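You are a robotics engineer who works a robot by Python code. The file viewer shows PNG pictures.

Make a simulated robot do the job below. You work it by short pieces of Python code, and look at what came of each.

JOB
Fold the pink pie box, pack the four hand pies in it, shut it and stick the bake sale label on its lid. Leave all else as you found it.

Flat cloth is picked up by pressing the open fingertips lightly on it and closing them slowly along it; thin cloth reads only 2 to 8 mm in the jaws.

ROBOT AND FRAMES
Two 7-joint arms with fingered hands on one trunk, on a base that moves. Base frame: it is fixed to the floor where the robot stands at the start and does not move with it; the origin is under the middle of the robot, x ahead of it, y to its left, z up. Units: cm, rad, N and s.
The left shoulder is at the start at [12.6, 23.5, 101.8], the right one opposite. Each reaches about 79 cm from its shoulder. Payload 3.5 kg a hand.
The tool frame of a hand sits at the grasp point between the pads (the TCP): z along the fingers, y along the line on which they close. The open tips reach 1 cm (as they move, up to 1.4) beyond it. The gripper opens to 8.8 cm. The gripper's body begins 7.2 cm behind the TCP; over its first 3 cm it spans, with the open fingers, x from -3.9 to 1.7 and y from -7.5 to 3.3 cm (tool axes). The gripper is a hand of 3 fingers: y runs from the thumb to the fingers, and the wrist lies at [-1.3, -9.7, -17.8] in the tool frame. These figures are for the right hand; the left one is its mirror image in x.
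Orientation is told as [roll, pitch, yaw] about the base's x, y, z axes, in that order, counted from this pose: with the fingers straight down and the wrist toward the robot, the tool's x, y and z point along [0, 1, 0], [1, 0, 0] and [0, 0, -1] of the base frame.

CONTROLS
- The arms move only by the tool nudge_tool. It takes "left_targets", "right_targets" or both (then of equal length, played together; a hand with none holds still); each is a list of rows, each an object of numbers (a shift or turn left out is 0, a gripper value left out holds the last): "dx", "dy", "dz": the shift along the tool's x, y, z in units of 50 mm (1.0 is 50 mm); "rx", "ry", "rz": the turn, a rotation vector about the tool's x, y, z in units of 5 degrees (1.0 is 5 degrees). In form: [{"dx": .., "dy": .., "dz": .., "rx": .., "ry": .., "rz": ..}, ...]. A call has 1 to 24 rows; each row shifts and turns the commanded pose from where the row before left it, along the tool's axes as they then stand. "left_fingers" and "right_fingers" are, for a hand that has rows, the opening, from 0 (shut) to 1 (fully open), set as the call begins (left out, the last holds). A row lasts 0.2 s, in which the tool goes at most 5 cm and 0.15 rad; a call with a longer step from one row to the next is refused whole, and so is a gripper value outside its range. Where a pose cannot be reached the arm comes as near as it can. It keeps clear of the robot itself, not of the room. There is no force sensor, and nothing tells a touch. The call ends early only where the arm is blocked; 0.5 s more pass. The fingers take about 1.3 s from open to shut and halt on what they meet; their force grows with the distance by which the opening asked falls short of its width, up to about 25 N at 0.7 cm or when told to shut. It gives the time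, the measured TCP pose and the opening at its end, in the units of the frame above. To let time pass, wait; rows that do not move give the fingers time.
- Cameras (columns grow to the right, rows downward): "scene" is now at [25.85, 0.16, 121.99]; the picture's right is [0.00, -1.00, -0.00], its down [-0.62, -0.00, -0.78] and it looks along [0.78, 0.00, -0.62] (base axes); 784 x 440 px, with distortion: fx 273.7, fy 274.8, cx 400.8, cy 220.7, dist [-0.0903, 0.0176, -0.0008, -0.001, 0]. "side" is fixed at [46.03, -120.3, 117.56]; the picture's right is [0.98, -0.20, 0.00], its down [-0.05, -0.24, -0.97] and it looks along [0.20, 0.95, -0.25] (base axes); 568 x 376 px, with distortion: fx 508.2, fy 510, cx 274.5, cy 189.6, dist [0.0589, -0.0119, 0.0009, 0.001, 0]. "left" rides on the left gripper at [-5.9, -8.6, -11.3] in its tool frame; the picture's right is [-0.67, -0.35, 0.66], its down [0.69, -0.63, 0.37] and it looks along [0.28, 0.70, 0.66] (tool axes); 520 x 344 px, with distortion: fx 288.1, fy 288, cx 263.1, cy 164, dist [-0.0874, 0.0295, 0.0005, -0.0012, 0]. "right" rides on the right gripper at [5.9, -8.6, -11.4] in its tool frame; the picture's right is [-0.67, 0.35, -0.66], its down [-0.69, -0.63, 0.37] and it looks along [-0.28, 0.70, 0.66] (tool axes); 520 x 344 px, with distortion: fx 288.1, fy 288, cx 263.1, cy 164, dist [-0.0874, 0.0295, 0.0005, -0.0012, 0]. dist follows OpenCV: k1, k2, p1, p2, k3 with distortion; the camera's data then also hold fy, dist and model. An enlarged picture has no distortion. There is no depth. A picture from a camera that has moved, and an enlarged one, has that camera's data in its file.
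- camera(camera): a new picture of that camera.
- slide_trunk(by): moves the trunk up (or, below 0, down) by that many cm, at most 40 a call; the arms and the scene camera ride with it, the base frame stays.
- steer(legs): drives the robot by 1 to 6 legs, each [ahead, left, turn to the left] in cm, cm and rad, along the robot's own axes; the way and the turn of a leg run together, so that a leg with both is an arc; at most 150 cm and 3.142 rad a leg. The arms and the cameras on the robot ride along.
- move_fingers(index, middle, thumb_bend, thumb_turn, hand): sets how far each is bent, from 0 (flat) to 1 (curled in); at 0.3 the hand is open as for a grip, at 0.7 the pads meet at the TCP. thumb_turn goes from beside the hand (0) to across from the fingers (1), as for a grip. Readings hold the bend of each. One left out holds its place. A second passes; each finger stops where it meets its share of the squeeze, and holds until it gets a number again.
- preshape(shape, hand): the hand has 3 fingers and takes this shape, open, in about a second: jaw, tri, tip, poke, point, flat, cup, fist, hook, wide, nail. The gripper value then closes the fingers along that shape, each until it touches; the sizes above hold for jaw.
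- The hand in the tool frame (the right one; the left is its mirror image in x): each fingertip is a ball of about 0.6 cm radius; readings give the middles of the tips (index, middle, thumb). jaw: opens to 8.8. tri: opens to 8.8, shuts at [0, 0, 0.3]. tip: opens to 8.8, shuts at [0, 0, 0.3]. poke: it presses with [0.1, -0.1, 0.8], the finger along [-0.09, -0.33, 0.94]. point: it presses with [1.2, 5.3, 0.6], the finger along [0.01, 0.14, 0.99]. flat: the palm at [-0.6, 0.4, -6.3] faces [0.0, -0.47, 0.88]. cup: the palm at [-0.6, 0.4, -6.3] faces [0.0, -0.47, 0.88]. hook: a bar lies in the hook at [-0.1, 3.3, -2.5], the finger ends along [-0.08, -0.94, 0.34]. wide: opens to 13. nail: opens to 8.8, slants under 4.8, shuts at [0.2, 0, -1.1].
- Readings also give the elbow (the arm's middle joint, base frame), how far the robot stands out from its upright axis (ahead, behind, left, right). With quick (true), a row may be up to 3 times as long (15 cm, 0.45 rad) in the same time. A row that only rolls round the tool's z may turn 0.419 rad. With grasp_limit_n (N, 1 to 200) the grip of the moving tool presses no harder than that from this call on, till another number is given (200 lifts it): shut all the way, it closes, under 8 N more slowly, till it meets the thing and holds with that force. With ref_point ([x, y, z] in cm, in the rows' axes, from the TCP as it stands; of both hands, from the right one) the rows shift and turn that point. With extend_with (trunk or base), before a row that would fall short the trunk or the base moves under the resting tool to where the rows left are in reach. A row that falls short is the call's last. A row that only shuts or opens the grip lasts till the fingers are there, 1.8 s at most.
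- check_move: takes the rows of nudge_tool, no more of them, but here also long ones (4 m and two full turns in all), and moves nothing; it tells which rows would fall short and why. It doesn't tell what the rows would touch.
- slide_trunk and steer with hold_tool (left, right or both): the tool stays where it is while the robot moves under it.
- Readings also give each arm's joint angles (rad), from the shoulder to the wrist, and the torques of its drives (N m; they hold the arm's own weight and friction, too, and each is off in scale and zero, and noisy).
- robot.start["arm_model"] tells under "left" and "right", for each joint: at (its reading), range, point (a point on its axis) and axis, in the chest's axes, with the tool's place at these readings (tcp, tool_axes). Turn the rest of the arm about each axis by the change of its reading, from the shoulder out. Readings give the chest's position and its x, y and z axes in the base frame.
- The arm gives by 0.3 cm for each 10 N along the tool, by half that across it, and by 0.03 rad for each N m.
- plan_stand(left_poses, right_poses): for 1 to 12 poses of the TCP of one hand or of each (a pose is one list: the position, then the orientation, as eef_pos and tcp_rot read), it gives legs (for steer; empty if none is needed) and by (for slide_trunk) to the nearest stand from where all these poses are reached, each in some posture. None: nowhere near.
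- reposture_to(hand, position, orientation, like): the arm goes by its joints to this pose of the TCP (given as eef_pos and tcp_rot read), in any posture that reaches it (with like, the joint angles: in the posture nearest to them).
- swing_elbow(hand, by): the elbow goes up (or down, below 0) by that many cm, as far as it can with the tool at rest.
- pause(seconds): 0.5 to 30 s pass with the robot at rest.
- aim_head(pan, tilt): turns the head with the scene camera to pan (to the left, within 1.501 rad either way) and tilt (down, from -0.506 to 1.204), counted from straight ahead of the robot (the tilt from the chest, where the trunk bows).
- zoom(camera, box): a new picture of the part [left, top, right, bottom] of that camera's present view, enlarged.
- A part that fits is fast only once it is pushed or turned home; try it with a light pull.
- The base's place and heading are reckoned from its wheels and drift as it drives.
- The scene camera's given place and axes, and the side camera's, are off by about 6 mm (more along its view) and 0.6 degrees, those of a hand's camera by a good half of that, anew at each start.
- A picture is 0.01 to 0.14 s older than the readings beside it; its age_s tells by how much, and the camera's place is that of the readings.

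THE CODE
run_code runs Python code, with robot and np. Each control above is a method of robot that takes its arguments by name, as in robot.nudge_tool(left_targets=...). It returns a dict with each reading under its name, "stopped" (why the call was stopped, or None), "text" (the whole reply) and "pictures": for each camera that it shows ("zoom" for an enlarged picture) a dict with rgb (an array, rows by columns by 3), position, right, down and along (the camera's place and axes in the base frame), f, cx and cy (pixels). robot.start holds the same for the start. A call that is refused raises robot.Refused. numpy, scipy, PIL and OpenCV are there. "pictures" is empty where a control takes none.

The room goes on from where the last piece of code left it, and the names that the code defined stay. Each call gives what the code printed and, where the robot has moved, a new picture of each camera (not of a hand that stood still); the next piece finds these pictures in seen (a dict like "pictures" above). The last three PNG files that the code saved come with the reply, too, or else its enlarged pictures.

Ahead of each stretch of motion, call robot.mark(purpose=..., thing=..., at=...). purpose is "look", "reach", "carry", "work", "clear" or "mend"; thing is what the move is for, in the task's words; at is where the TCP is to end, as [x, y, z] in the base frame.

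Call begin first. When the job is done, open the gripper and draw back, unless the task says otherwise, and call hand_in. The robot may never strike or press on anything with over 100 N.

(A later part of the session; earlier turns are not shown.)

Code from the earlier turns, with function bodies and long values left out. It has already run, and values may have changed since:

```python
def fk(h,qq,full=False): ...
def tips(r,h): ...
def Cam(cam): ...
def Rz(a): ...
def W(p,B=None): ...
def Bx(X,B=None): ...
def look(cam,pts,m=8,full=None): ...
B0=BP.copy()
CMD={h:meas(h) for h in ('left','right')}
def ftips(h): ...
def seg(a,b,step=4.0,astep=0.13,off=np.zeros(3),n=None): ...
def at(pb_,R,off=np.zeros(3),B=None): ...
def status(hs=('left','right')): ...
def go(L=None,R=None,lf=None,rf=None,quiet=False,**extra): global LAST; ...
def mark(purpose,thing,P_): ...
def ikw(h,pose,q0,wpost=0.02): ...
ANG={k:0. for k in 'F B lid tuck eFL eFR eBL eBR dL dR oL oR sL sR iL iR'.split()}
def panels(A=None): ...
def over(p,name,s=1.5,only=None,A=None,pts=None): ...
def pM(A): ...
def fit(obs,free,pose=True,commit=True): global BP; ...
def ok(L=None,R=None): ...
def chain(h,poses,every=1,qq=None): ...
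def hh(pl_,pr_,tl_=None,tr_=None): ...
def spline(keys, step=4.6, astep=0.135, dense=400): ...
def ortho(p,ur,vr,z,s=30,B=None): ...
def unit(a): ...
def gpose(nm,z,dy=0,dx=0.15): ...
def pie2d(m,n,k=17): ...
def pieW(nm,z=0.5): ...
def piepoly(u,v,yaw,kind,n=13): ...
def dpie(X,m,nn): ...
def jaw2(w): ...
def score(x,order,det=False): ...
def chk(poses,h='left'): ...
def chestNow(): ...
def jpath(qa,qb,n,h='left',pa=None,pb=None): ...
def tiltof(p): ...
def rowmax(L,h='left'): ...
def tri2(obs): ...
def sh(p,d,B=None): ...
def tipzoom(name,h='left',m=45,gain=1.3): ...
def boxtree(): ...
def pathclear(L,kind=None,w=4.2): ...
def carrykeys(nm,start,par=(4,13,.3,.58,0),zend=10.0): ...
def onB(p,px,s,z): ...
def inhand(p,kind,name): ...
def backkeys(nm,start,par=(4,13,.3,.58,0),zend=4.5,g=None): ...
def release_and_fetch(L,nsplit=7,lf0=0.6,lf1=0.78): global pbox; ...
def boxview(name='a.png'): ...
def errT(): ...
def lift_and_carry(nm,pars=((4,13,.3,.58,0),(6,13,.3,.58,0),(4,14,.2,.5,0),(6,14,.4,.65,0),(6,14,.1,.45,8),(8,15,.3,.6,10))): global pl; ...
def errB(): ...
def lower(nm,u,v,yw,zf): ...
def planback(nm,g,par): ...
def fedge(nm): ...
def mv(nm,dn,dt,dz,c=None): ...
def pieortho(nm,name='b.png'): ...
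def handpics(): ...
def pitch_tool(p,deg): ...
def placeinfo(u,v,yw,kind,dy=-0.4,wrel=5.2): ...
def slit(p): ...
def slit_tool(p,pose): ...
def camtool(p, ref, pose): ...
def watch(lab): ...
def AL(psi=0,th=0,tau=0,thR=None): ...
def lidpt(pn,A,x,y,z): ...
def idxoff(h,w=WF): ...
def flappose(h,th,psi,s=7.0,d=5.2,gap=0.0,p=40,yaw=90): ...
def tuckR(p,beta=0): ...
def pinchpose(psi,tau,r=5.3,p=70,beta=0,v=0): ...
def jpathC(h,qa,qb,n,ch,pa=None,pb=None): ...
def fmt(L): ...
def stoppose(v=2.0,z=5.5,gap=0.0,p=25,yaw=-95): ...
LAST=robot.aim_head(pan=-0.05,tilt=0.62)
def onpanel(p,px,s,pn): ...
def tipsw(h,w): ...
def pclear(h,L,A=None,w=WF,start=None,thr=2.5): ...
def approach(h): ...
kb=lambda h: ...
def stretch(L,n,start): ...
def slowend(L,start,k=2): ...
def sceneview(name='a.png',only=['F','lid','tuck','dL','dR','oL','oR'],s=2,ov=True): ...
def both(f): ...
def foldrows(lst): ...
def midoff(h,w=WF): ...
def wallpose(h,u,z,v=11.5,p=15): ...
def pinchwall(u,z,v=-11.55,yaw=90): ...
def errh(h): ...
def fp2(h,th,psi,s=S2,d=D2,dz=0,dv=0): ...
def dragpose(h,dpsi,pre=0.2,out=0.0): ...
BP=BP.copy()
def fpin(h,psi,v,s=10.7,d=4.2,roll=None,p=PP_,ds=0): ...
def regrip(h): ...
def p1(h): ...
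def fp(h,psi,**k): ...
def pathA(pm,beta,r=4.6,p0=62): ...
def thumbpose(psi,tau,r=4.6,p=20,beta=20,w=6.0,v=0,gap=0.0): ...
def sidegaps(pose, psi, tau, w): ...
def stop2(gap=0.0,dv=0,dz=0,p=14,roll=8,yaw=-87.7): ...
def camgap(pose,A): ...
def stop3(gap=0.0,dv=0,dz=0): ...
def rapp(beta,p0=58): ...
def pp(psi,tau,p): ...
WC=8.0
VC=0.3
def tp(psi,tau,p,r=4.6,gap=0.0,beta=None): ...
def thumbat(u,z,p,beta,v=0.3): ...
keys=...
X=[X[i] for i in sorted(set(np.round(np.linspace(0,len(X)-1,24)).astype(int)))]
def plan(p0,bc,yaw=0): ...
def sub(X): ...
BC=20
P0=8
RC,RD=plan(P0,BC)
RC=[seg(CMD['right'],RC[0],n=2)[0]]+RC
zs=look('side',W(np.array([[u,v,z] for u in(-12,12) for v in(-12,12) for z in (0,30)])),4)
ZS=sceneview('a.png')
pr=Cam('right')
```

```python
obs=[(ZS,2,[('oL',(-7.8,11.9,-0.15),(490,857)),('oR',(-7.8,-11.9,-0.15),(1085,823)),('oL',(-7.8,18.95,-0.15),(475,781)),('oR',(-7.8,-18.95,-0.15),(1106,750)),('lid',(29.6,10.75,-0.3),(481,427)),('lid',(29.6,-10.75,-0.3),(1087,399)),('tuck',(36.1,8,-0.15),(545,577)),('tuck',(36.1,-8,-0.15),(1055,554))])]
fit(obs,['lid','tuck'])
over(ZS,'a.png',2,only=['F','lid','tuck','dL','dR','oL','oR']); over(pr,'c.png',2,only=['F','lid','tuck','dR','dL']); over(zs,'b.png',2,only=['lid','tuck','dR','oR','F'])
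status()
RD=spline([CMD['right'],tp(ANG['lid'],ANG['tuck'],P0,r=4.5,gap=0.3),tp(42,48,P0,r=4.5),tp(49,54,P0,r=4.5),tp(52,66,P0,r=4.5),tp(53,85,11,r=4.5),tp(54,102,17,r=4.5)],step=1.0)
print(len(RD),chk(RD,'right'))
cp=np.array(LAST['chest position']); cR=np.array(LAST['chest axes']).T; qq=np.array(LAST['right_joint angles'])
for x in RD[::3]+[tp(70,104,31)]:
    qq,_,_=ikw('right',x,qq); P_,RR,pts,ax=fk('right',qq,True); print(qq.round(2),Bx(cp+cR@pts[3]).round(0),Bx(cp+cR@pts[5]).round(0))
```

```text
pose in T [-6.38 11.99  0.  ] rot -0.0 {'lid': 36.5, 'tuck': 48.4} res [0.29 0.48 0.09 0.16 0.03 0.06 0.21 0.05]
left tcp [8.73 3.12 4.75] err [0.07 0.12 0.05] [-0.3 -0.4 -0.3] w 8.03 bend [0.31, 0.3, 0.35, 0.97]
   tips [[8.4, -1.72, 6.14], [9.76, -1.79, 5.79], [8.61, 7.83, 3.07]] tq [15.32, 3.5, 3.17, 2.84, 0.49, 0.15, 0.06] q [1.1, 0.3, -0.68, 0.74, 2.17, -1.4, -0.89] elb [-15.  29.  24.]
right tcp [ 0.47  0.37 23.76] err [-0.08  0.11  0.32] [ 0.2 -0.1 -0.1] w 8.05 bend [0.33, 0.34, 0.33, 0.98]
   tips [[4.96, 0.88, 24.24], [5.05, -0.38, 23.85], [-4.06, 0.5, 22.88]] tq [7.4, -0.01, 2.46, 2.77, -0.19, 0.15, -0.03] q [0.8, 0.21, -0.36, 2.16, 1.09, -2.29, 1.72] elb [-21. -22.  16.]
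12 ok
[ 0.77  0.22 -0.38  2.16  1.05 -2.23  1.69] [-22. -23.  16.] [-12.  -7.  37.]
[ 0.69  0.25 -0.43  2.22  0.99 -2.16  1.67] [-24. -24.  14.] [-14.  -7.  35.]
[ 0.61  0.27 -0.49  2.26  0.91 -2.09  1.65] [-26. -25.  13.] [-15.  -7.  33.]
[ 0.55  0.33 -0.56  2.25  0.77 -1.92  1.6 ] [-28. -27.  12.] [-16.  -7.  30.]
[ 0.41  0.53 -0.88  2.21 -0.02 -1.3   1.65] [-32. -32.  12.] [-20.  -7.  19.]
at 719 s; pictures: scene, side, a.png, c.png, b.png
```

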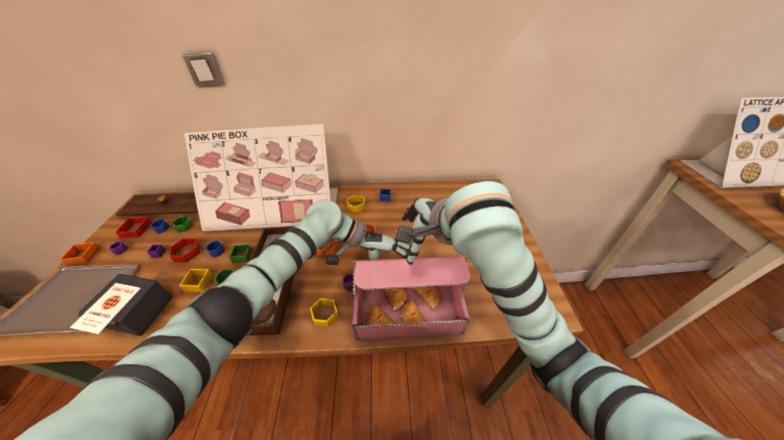

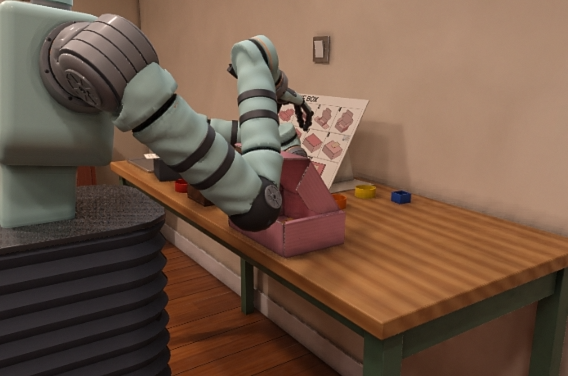

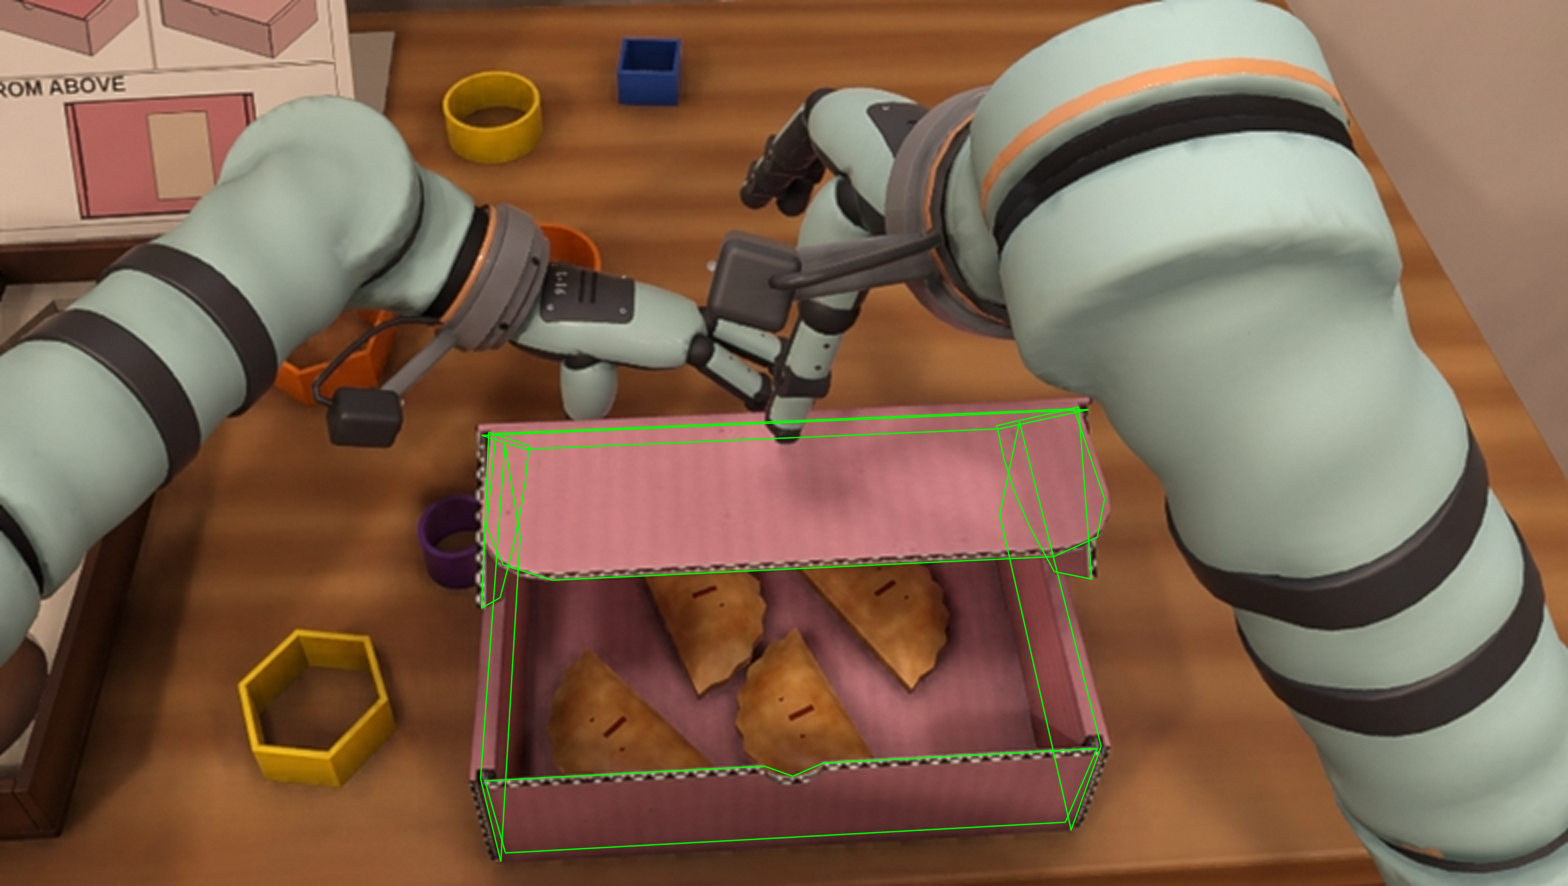

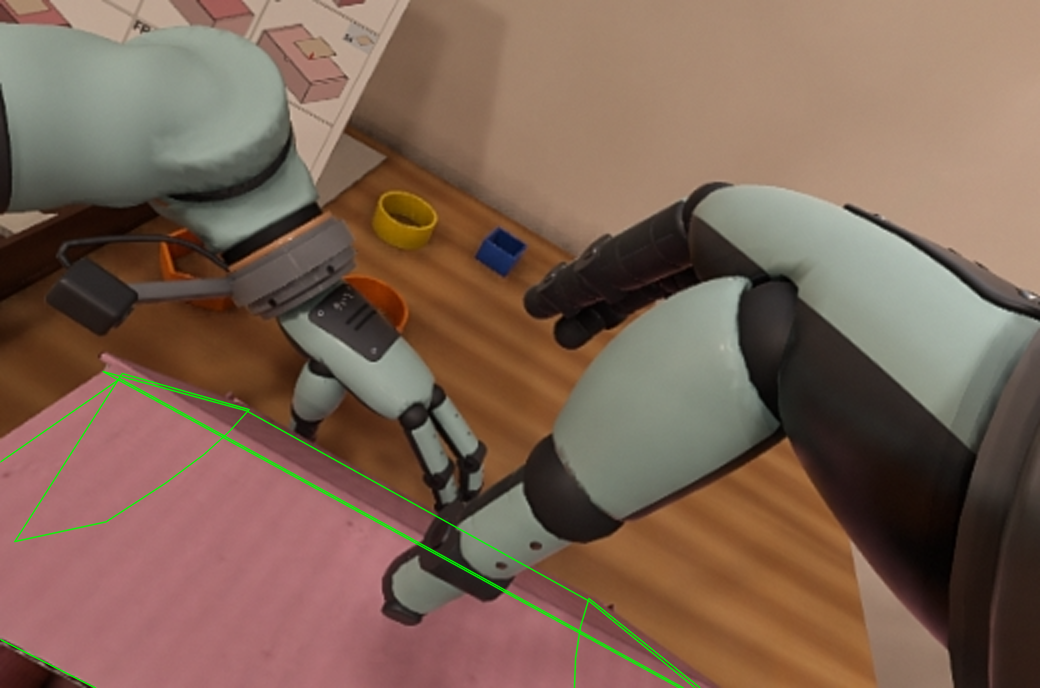

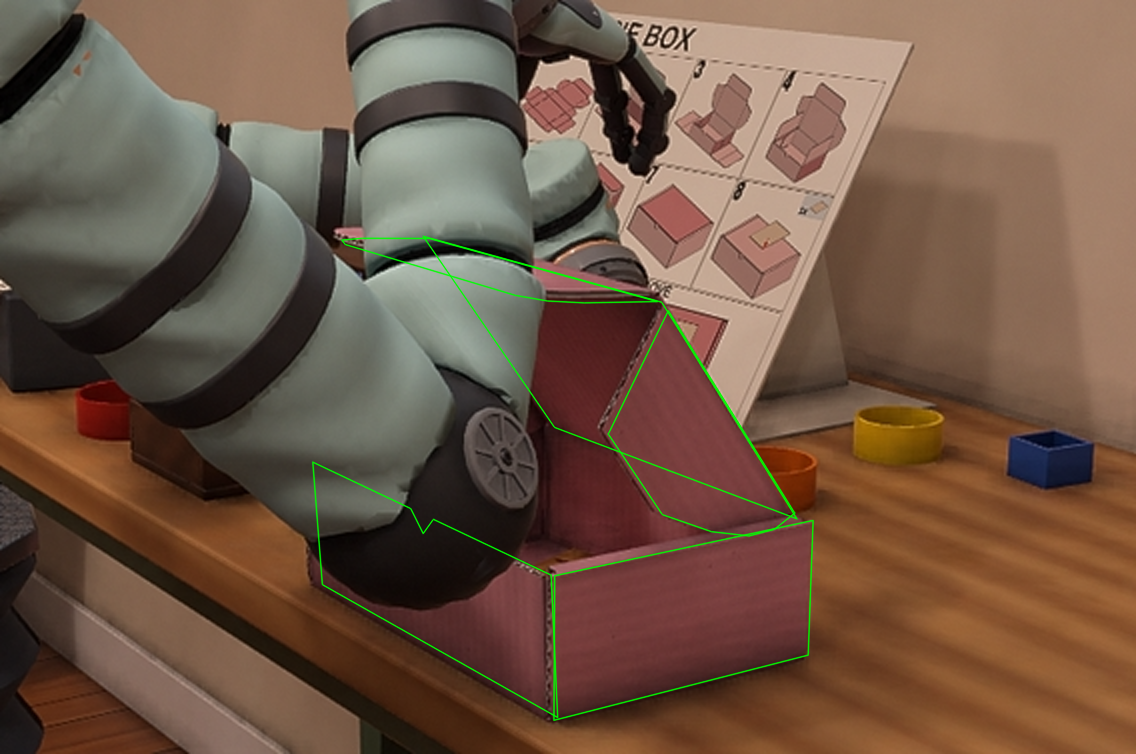

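```python
c0=tp(ANG['lid'],ANG['tuck'],P0,r=4.4,gap=0.3); c1=tp(42,49,P0,r=4.4)
BP=BP+np.r_[(Rz(B0[3])@[0.24,0.03,0]),np.radians(-0.7)]
RD=spline([CMD['right'],c0,c1,tp(49.5,55,P0,r=4.4),tp(52,67,P0,r=4.4),tp(53,85,11,r=4.4),tp(55,102,17,r=4.4)],step=1.0)
if ok(None,RD):
    mark('work','tuck flap of the lid',RD[-1][0]); go(None,RD)
print(LAST['right_fingertips'])
ANG.update(lid=55,tuck=102)
zs=look('side',W(np.array([[u,v,z] for u in(-12,12) for v in(-12,12) for z in (0,22)])),4); over(zs,'b.png',2,only=['lid','tuck','dR','oR','F'])
ZS=sceneview('a.png')
pr=Cam('right'); over(pr,'c.png',2,only=['F','lid','tuck','dR','dL'])
```

```text
check n=12: every row is in reach
t 724.6
left tcp [8.47 3.21 4.77] err [0.09 0.13 0.07] [-0.2 -0.3 -0.2] w 8.03 bend [0.31, 0.3, 0.35, 0.98]
   tips [[8.21, -1.63, 6.16], [9.57, -1.69, 5.81], [8.27, 7.92, 3.1]] tq [15.05, 2.44, 3.0, 3.09, 0.61, -0.19, 0.09] q [1.11, 0.29, -0.68, 0.73, 2.18, -1.4, -0.89] elb [-15.  28.  24.]
right tcp [-2.71  0.25 13.64] err [-0.17  0.05  0.18] [-0.3  0.3  0.4] w 7.97 bend [0.33, 0.34, 0.34, 0.97]
   tips [[1.65, 0.89, 14.77], [1.83, -0.37, 14.42], [-7.22, 0.39, 12.11]] tq [5.41, 1.37, 3.02, 2.26, -0.56, 0.0, -0.08] q [0.5, 0.39, -0.65, 2.24, 0.52, -1.69, 1.54] elb [-29. -28.  12.]
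[[0.51, 4.5, 0.36], [-0.81, 4.56, 0.3], [0.1, -4.76, 0.22]]
at 729 s; pictures: scene, right, left, side, b.png, a.png, c.png
```

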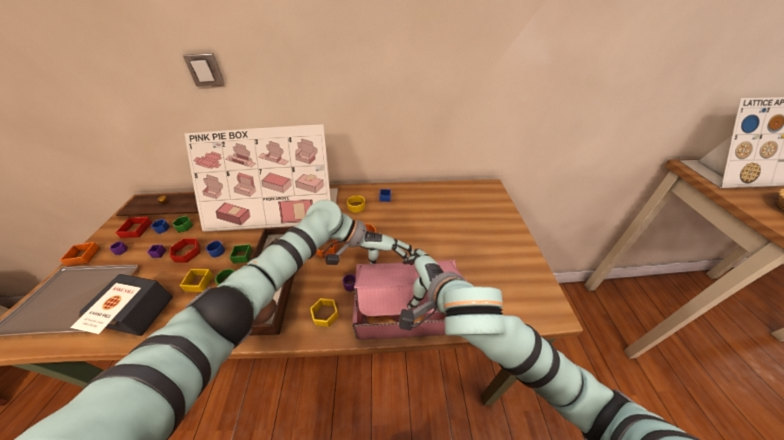

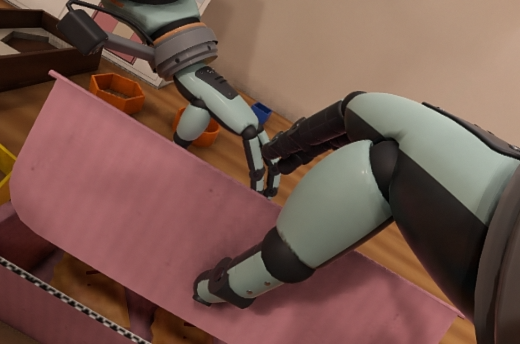

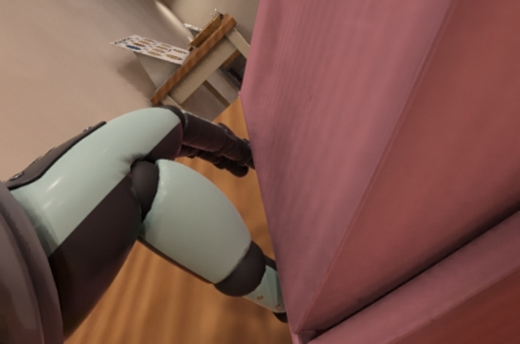

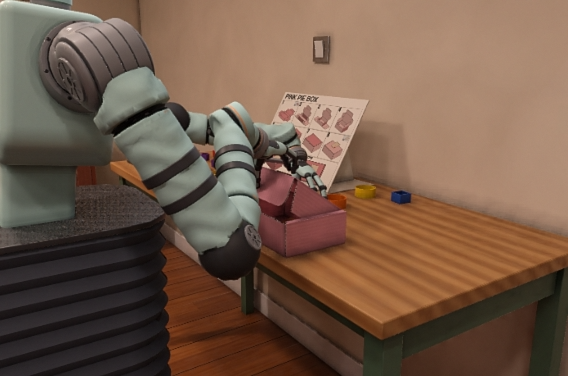

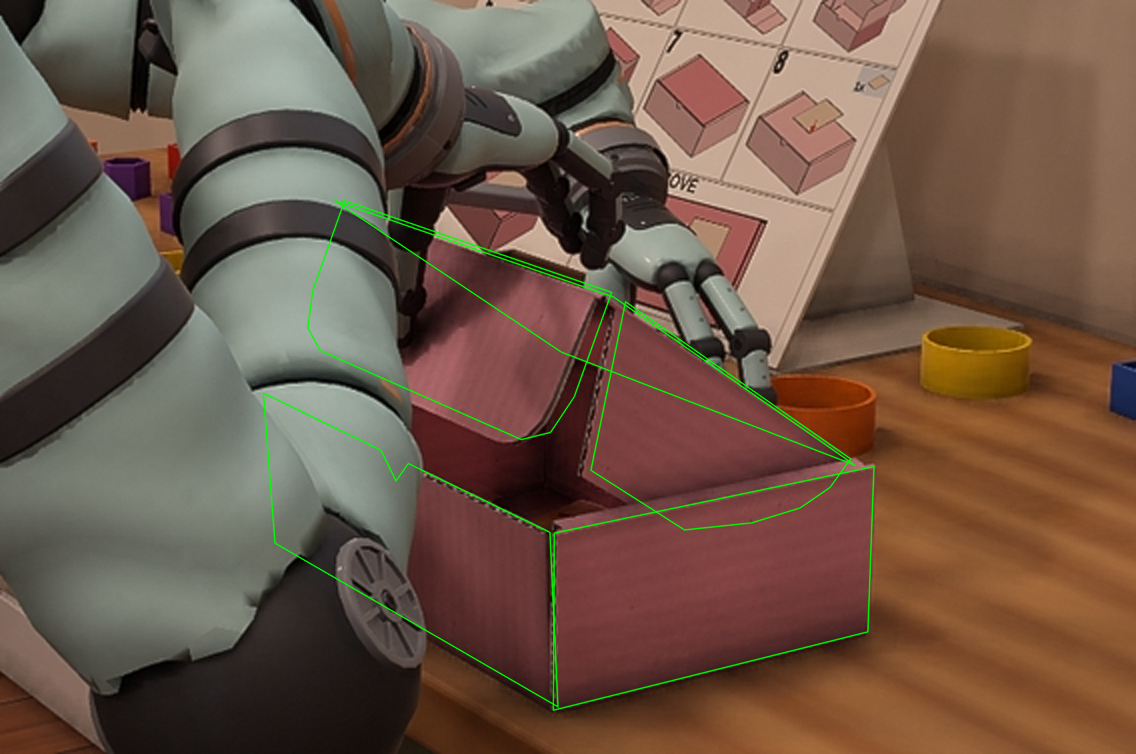

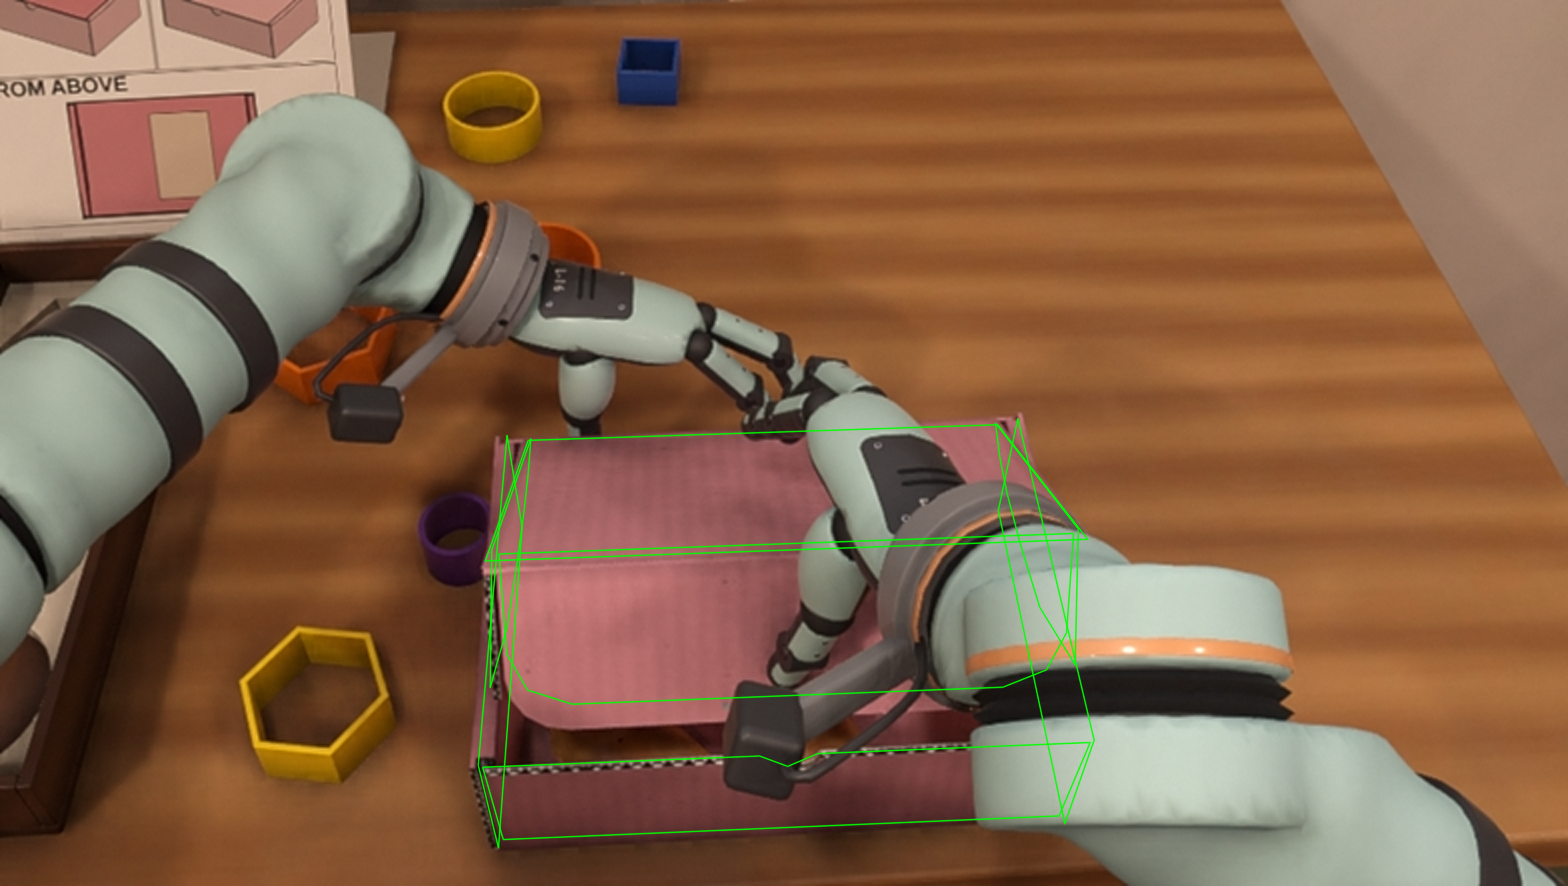

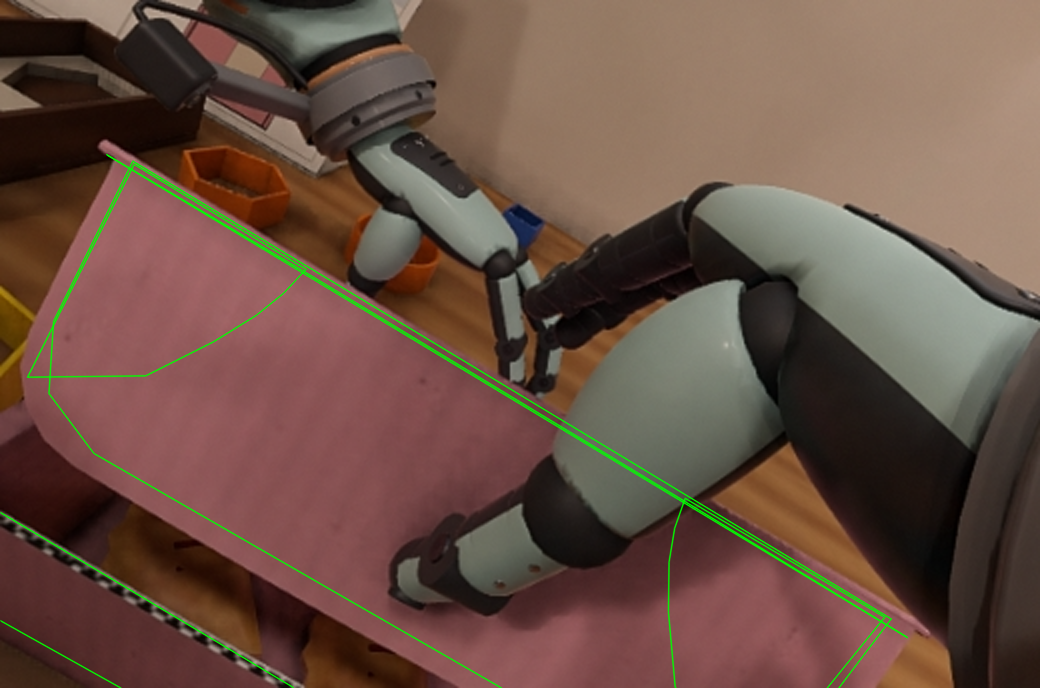

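```python
obs=[(ZS,2,[('oL',(-7.8,11.9,-0.15),(490,845)),('oL',(-7.8,18.95,-0.15),(475,769)),('lid',(29.6,10.75,-0.15),(485,568)),('tuck',(36.1,8,-0.3),(566,728)),('lid',(14.72,10.72,-0.15),(524,438)),('lid',(14.72,-10.72,-0.15),(998,420))]),
     (pr,2,[('lid',(29.6,10.75,-0.15),(103,146)),('lid',(29.6,-10.75,-0.15),(928,634)),('tuck',(36.1,8,-0.3),(78,465))])]
fit(obs,['lid','tuck'])
M=pM(ANG); th=Bx(tips(LAST,'right'))[2]; print('thumb in tuck',(np.linalg.inv(M['tuck'])@np.r_[th,1])[:3]-[29.6,0,0])
thc=Bx(CMD['right'][0]+CMD['right'][1]@tipsw('right',WC)[2]); print('cmd thumb in tuck',(np.linalg.inv(M['tuck'])@np.r_[thc,1])[:3]-[29.6,0,0])
for psi,tau in[(62,104),(64,105),(66,105),(69,104)]: print(psi,tau,lidpt('tuck',AL(psi,88,tau),36.1,0,-0.3).round(2))
over(zs,'b.png',2,only=['lid','tuck','dR','oR','F']); over(pr,'c.png',2,only=['F','lid','tuck'])
```

```text
pose in T [-6.23 12.03  0.  ] rot -0.5 {'lid': 55.2, 'tuck': 98.1} res [0.27 0.04 0.25 0.31 0.12 0.11 0.1  0.36 0.25]
thumb in tuck [ 4.289  0.405 -0.95 ]
cmd thumb in tuck [ 4.357  0.319 -0.527]
62 104 [-7.17  0.    7.79]
64 105 [-7.08  0.    7.25]
66 105 [-7.08  0.    6.73]
69 104 [-7.16  0.    5.98]
at 729 s; pictures: b.png, c.png
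```

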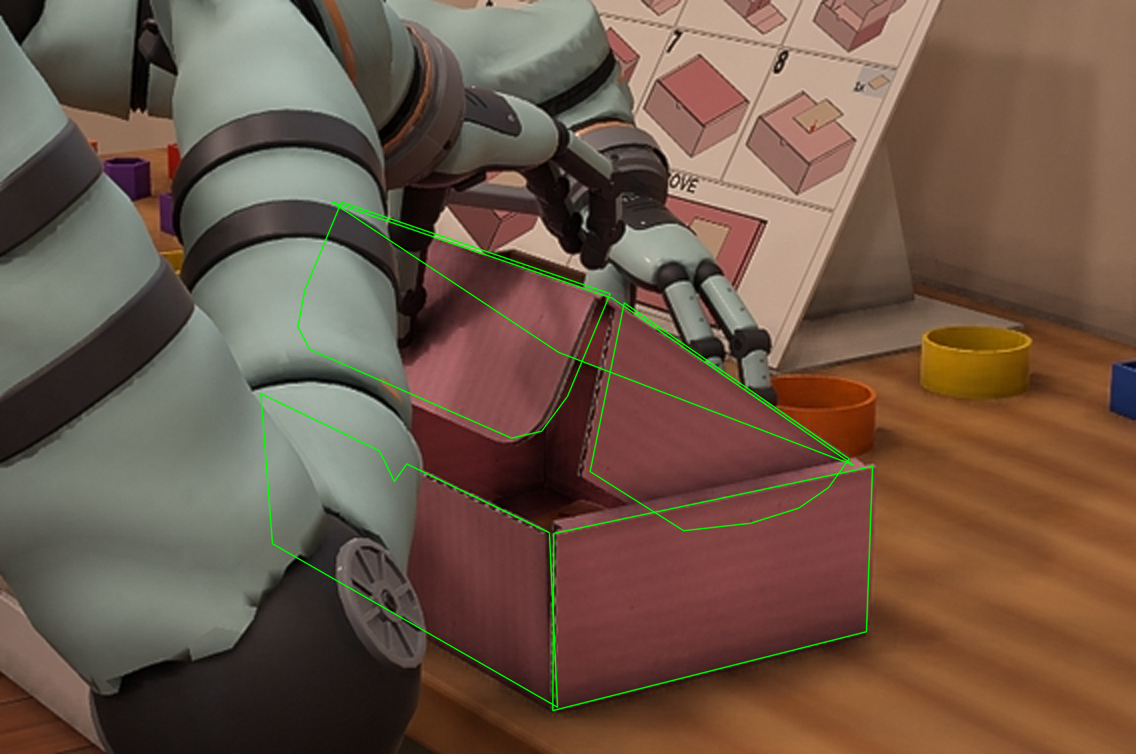

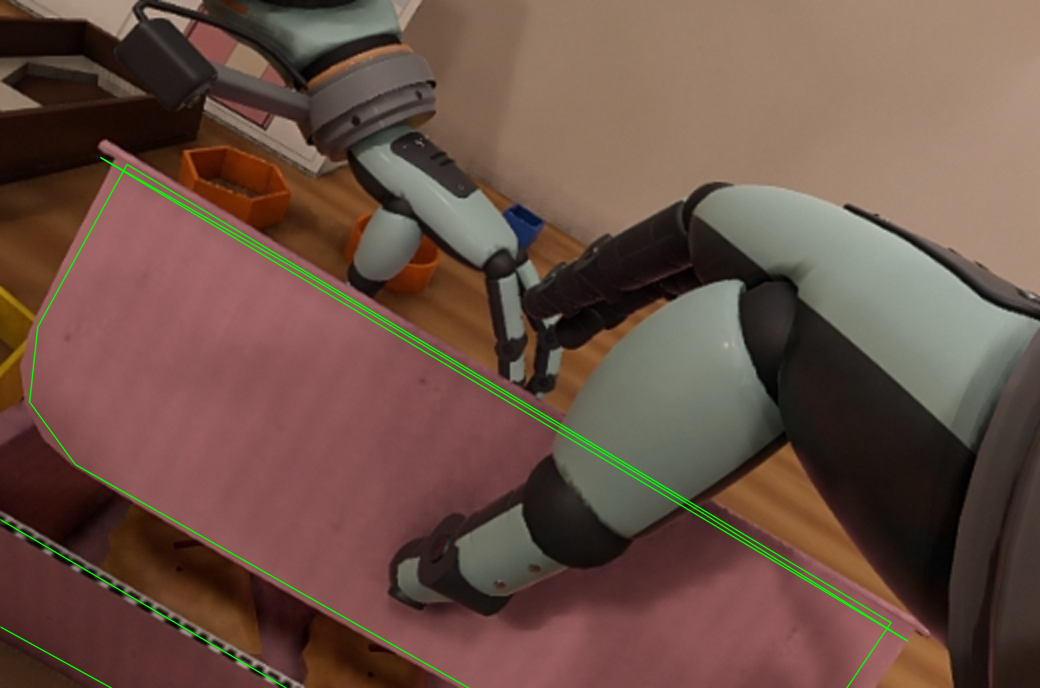

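```python
def tq(psi,tau,p): return tp(psi,tau,p,r=4.3,gap=-0.37)
RD=spline([CMD['right'],tq(58,102,20),tq(63,104.5,25)],step=0.8)
if ok(None,RD):
    mark('work','lid of the pie box',RD[-1][0]); go(None,RD)
ANG.update(lid=63,tuck=104.5)
zs=look('side',W(np.array([[u,v,z] for u in(-12,4) for v in(-12,0) for z in (3,16)])),4); over(zs,'b.png',2,only=['lid','tuck','dR','oR','F'])
ZS=sceneview('a.png')
pr=Cam('right'); over(pr,'c.png',2,only=['F','lid','tuck'])
```

```text
check n=3: every row is in reach
t 732.1
left tcp [8.67 3.18 4.7 ] err [0.18 0.15 0.  ] [-0.2 -0.1 -0. ] w 7.46 bend [0.38, 0.3, 0.38, 0.97]
   tips [[8.38, -0.69, 5.63], [9.76, -1.72, 5.73], [8.41, 7.52, 3.28]] tq [14.19, 2.77, 2.45, 3.4, 0.5, -0.38, 0.16] q [1.11, 0.29, -0.68, 0.73, 2.18, -1.4, -0.89] elb [-15.  29.  24.]
right tcp [-3.07  0.12 11.87] err [-0.29 -0.09 -0.04] [0.2 0.5 0.4] w 7.38 bend [0.33, 0.34, 0.4, 0.98]
   tips [[1.09, 0.74, 13.59], [1.32, -0.52, 13.25], [-6.87, 0.24, 9.97]] tq [4.62, 1.77, 3.49, 2.89, -0.37, 0.04, -0.16] q [0.43, 0.45, -0.74, 2.24, 0.24, -1.45, 1.53] elb [-31. -30.  12.]
at 736 s; pictures: scene, right, side, b.png, a.png, c.png
```

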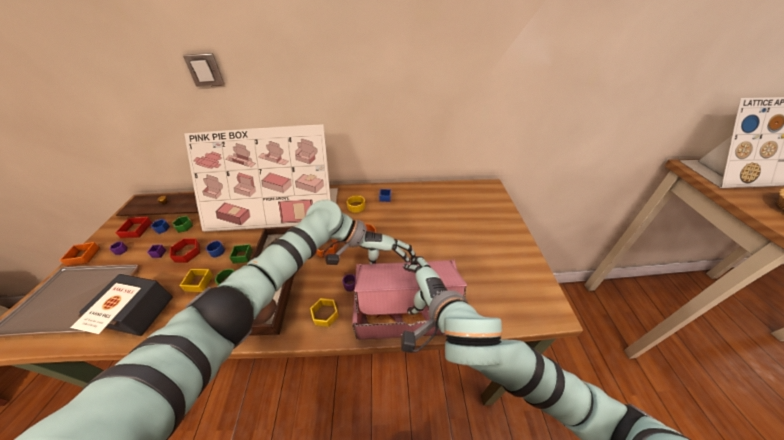

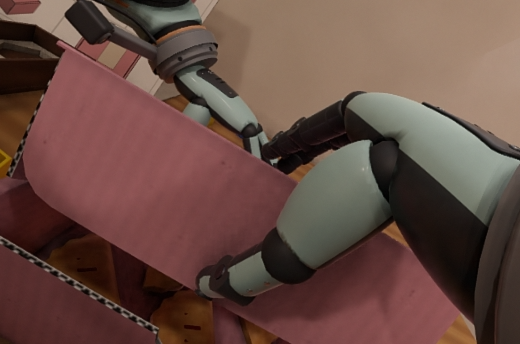

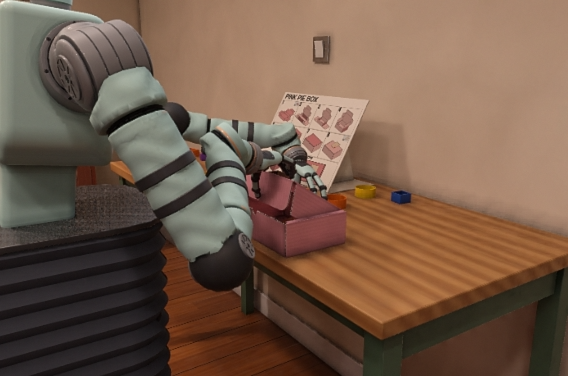

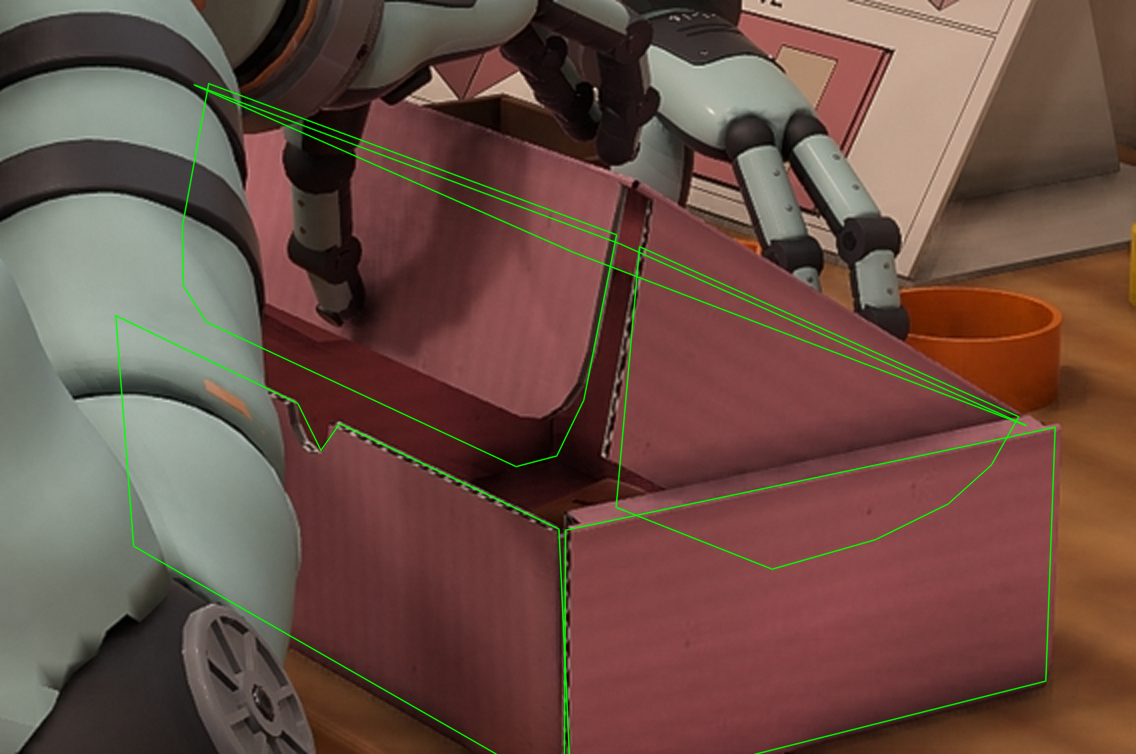

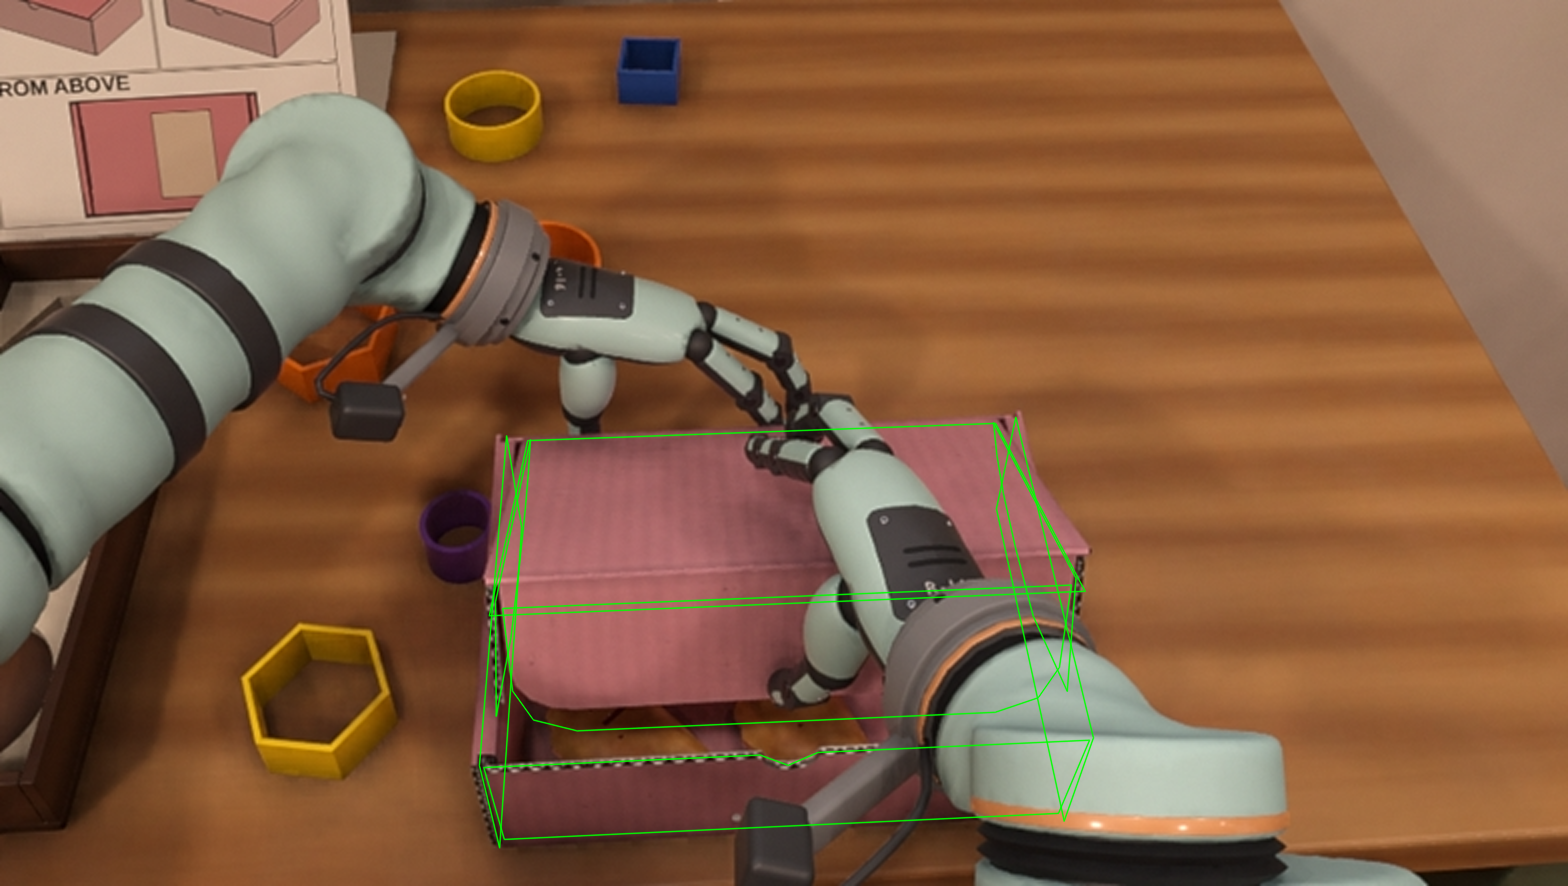

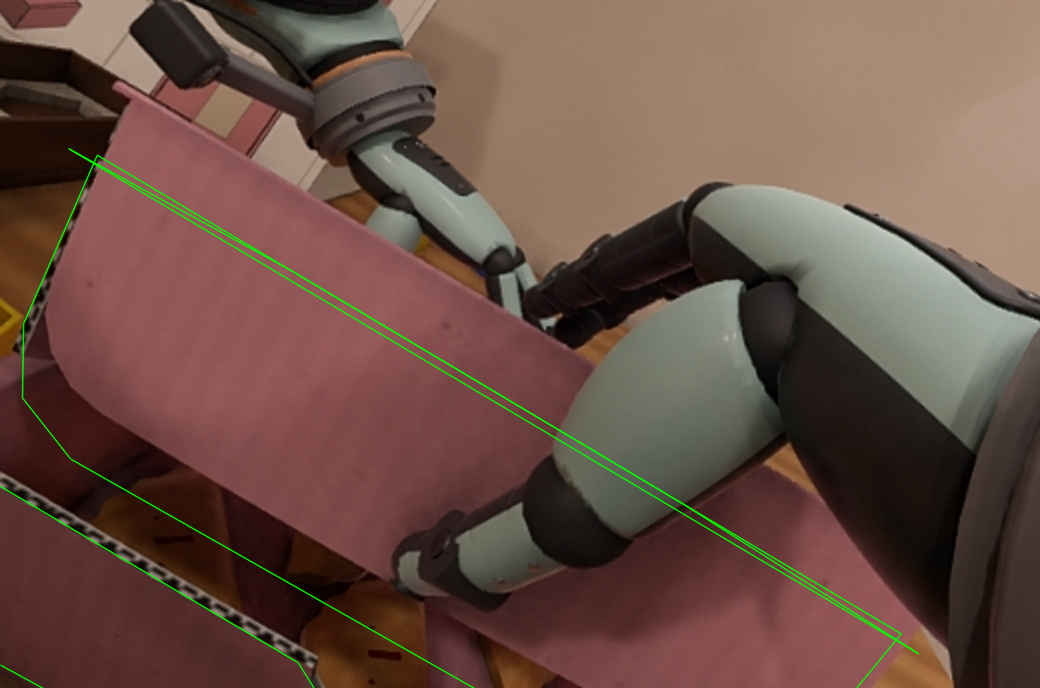

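```python
obs=[(ZS,2,[('oL',(-7.8,11.9,-0.15),(493,844)),('oL',(-7.8,18.95,-0.15),(478,767)),('lid',(29.6,10.75,-0.15),(486,579)),('lid',(29.6,-10.75,-0.15),(1090,551)),('tuck',(36.1,8,-0.3),(570,708)),('lid',(14.72,10.72,-0.15),(524,438)),('lid',(14.72,-10.72,-0.15),(997,417))]),
     (pr,2,[('lid',(29.6,10.75,-0.15),(117,88)),('tuck',(36.1,8,-0.3),(104,413))])]
fit(obs,['lid','tuck'])
M=pM(ANG); tp_=Bx(tips(LAST,'right'))
print('thumb in tuck',(np.linalg.inv(M['tuck'])@np.r_[tp_[2],1])[:3]-[29.6,0,0],'fingers in lid',[((np.linalg.inv(M['lid'])@np.r_[x,1])[:3]-[14.72,0,0]).round(2) for x in tp_[:2]])
print(ftips('right'), Bx(CMD['right'][0]+CMD['right'][1]@ftips('right')[2]), tp_[2])
over(zs,'b.png',2,only=['lid','tuck','dR','oR','F']); over(pr,'c.png',2,only=['F','lid','tuck'])
```

```text
pose in T [-6.19 12.02  0.  ] rot -0.3 {'lid': 57.8, 'tuck': 109.6} res [0.16 0.1  0.08 0.1  0.24 0.13 0.13 0.12 0.17]
thumb in tuck [ 5.36   0.274 -1.031] fingers in lid [array([ 9.16,  0.75, -2.16]), array([ 8.79, -0.51, -1.99])]
[[ 0.51  4.5   0.36]
 [-0.81  4.56  0.3 ]
 [ 0.08 -4.25  0.19]] [-6.603  0.377  9.974] [-6.909  0.274  9.969]
at 736 s; pictures: b.png, c.png
```

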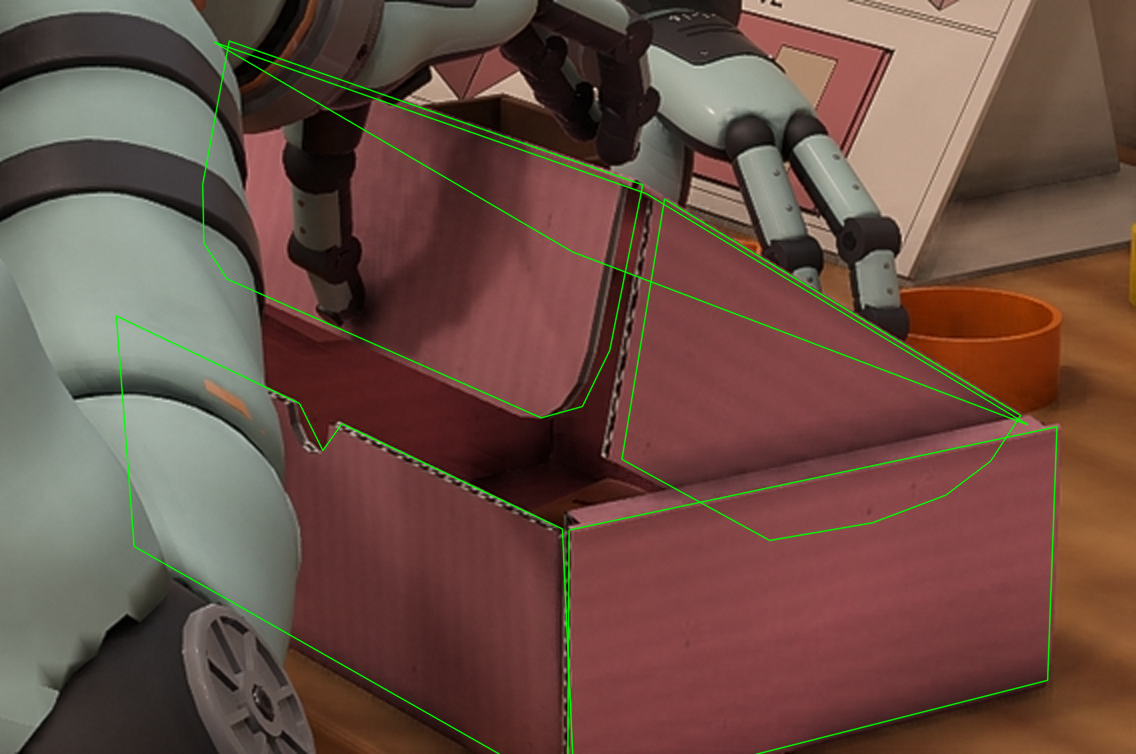

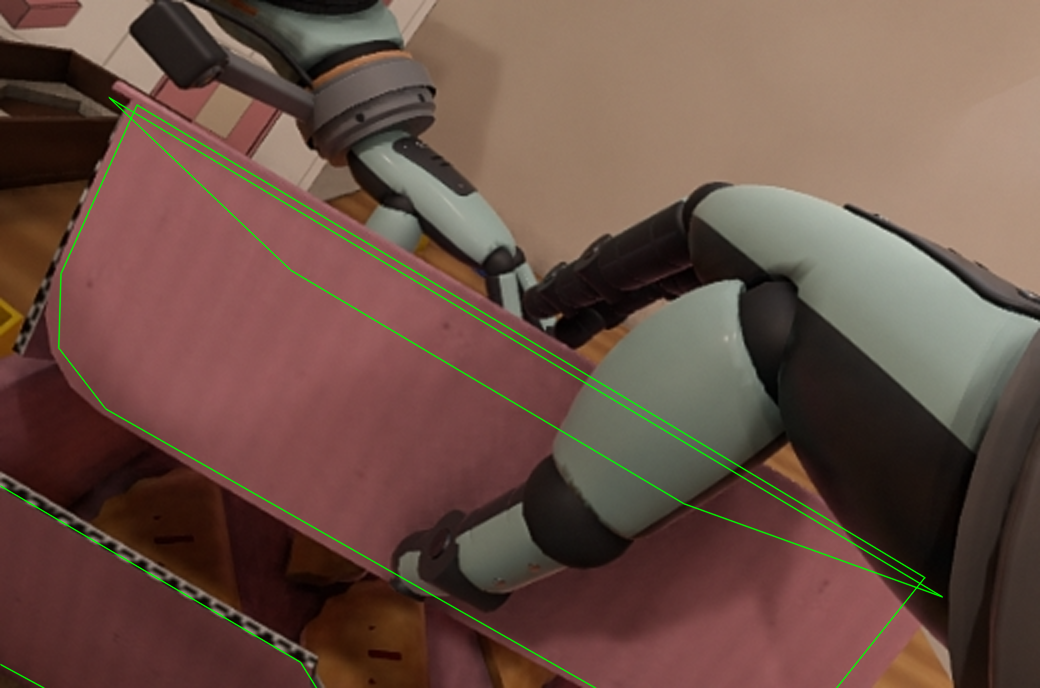

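```python
from scipy.optimize import brentq
FT=ftips('right').copy()
def both(psi,tau,r,FT=FT,push=0.15,du=0.28):
    A_=AL(psi,88,tau); T_=lidpt('tuck',A_,29.6+r,0.3,-1.0)+[du,0,0]; Mi=np.linalg.inv(pM(A_)['lid'])
    def f(p):
        P_=at(T_,tuckR(p,BC),FT[2]); X=Bx(P_[0]+FT[:2]@P_[1].T); return max((Mi@np.r_[x,1])[2] for x in X)+0.85-push
    p=brentq(f,-10,50); P_=at(T_,tuckR(p,BC),FT[2]); X=Bx(P_[0]+FT[1]@P_[1].T)
    print(psi,tau,r,'p',round(p,1),'T',T_.round(2),'finger s',((Mi@np.r_[X,1])[0]-14.72).round(2),'tip',lidpt('tuck',A_,36.1,0,-0.3).round(2))
    return P_
k1=both(58,108,5.2); k2=both(61,106,4.8); k3=both(66,104.5,4.4); k4=both(70,104,4.1)
RD=spline([CMD['right'],k1,k2,k3],step=0.5,astep=0.05)
print(len(RD),sidegaps(k3,66,104.5,7.6))
if ok(None,RD):
    mark('work','lid of the pie box',RD[-1][0]); go(None,RD)
print(ftips('right'))
ANG.update(lid=66,tuck=104.5)
zs=look('side',W(np.array([[u,v,z] for u in(-12,4) for v in(-12,0) for z in (3,16)])),4); over(zs,'b.png',2,only=['lid','tuck','dR','oR','F'])
ZS=sceneview('a.png')
pr=Cam('right'); over(pr,'c.png',2,only=['F','lid','tuck'])
```

```text
58 108 5.2 p 9.6 T [-6.71  0.3  10.12] finger s 7.04 tip [-6.64  0.    8.69]
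61 106 4.8 p 9.8 T [-6.94  0.3   9.81] finger s 7.05 tip [-6.93  0.    7.99]
66 104.5 4.4 p 12.0 T [-7.18  0.3   8.93] finger s 7.02 tip [-7.13  0.    6.75]
70 104 4.1 p 13.9 T [-7.28  0.3   8.18] finger s 6.95 tip [-7.14  0.    5.72]
8 {'middle/lid': (-0.31, 'out', 7.2), 'index/lid': (0.08, 'out', 7.4), 'thumb/lid': (0.53, 'in', 16.5), 'thumb/tuck': (-0.16, 'out', 4.5)}
check n=8: every row is in reach
t 740.6
left tcp [8.61 3.2  4.7 ] err [0.15 0.19 0.  ] [-0.2 -0.2 -0.1] w 7.48 bend [0.37, 0.3, 0.38, 0.97]
   tips [[8.18, -0.93, 5.67], [9.68, -1.71, 5.73], [8.18, 7.54, 3.18]] tq [14.56, 2.13, 2.49, 3.1, 0.58, -0.33, 0.2] q [1.11, 0.29, -0.68, 0.73, 2.18, -1.4, -0.89] elb [-15.  29.  24.]
right tcp [-3.17  0.15 10.32] err [-0.12 -0.01  0.36] [-0.  -0.7 -0.2] w 7.57 bend [0.33, 0.31, 0.39, 0.98]
   tips [[1.26, 0.74, 11.14], [1.72, -0.55, 10.88], [-7.3, 0.29, 9.22]] tq [3.97, 1.48, 2.05, 1.96, 0.05, -0.17, -0.08] q [0.47, 0.4, -0.67, 2.19, 0.53, -1.63, 1.54] elb [-30. -29.  12.]
[[ 0.51  4.5   0.36]
 [-0.83  4.9   0.25]
 [ 0.06 -4.27  0.2 ]]
at 745 s; pictures: scene, right, left, side, b.png, a.png, c.png
```

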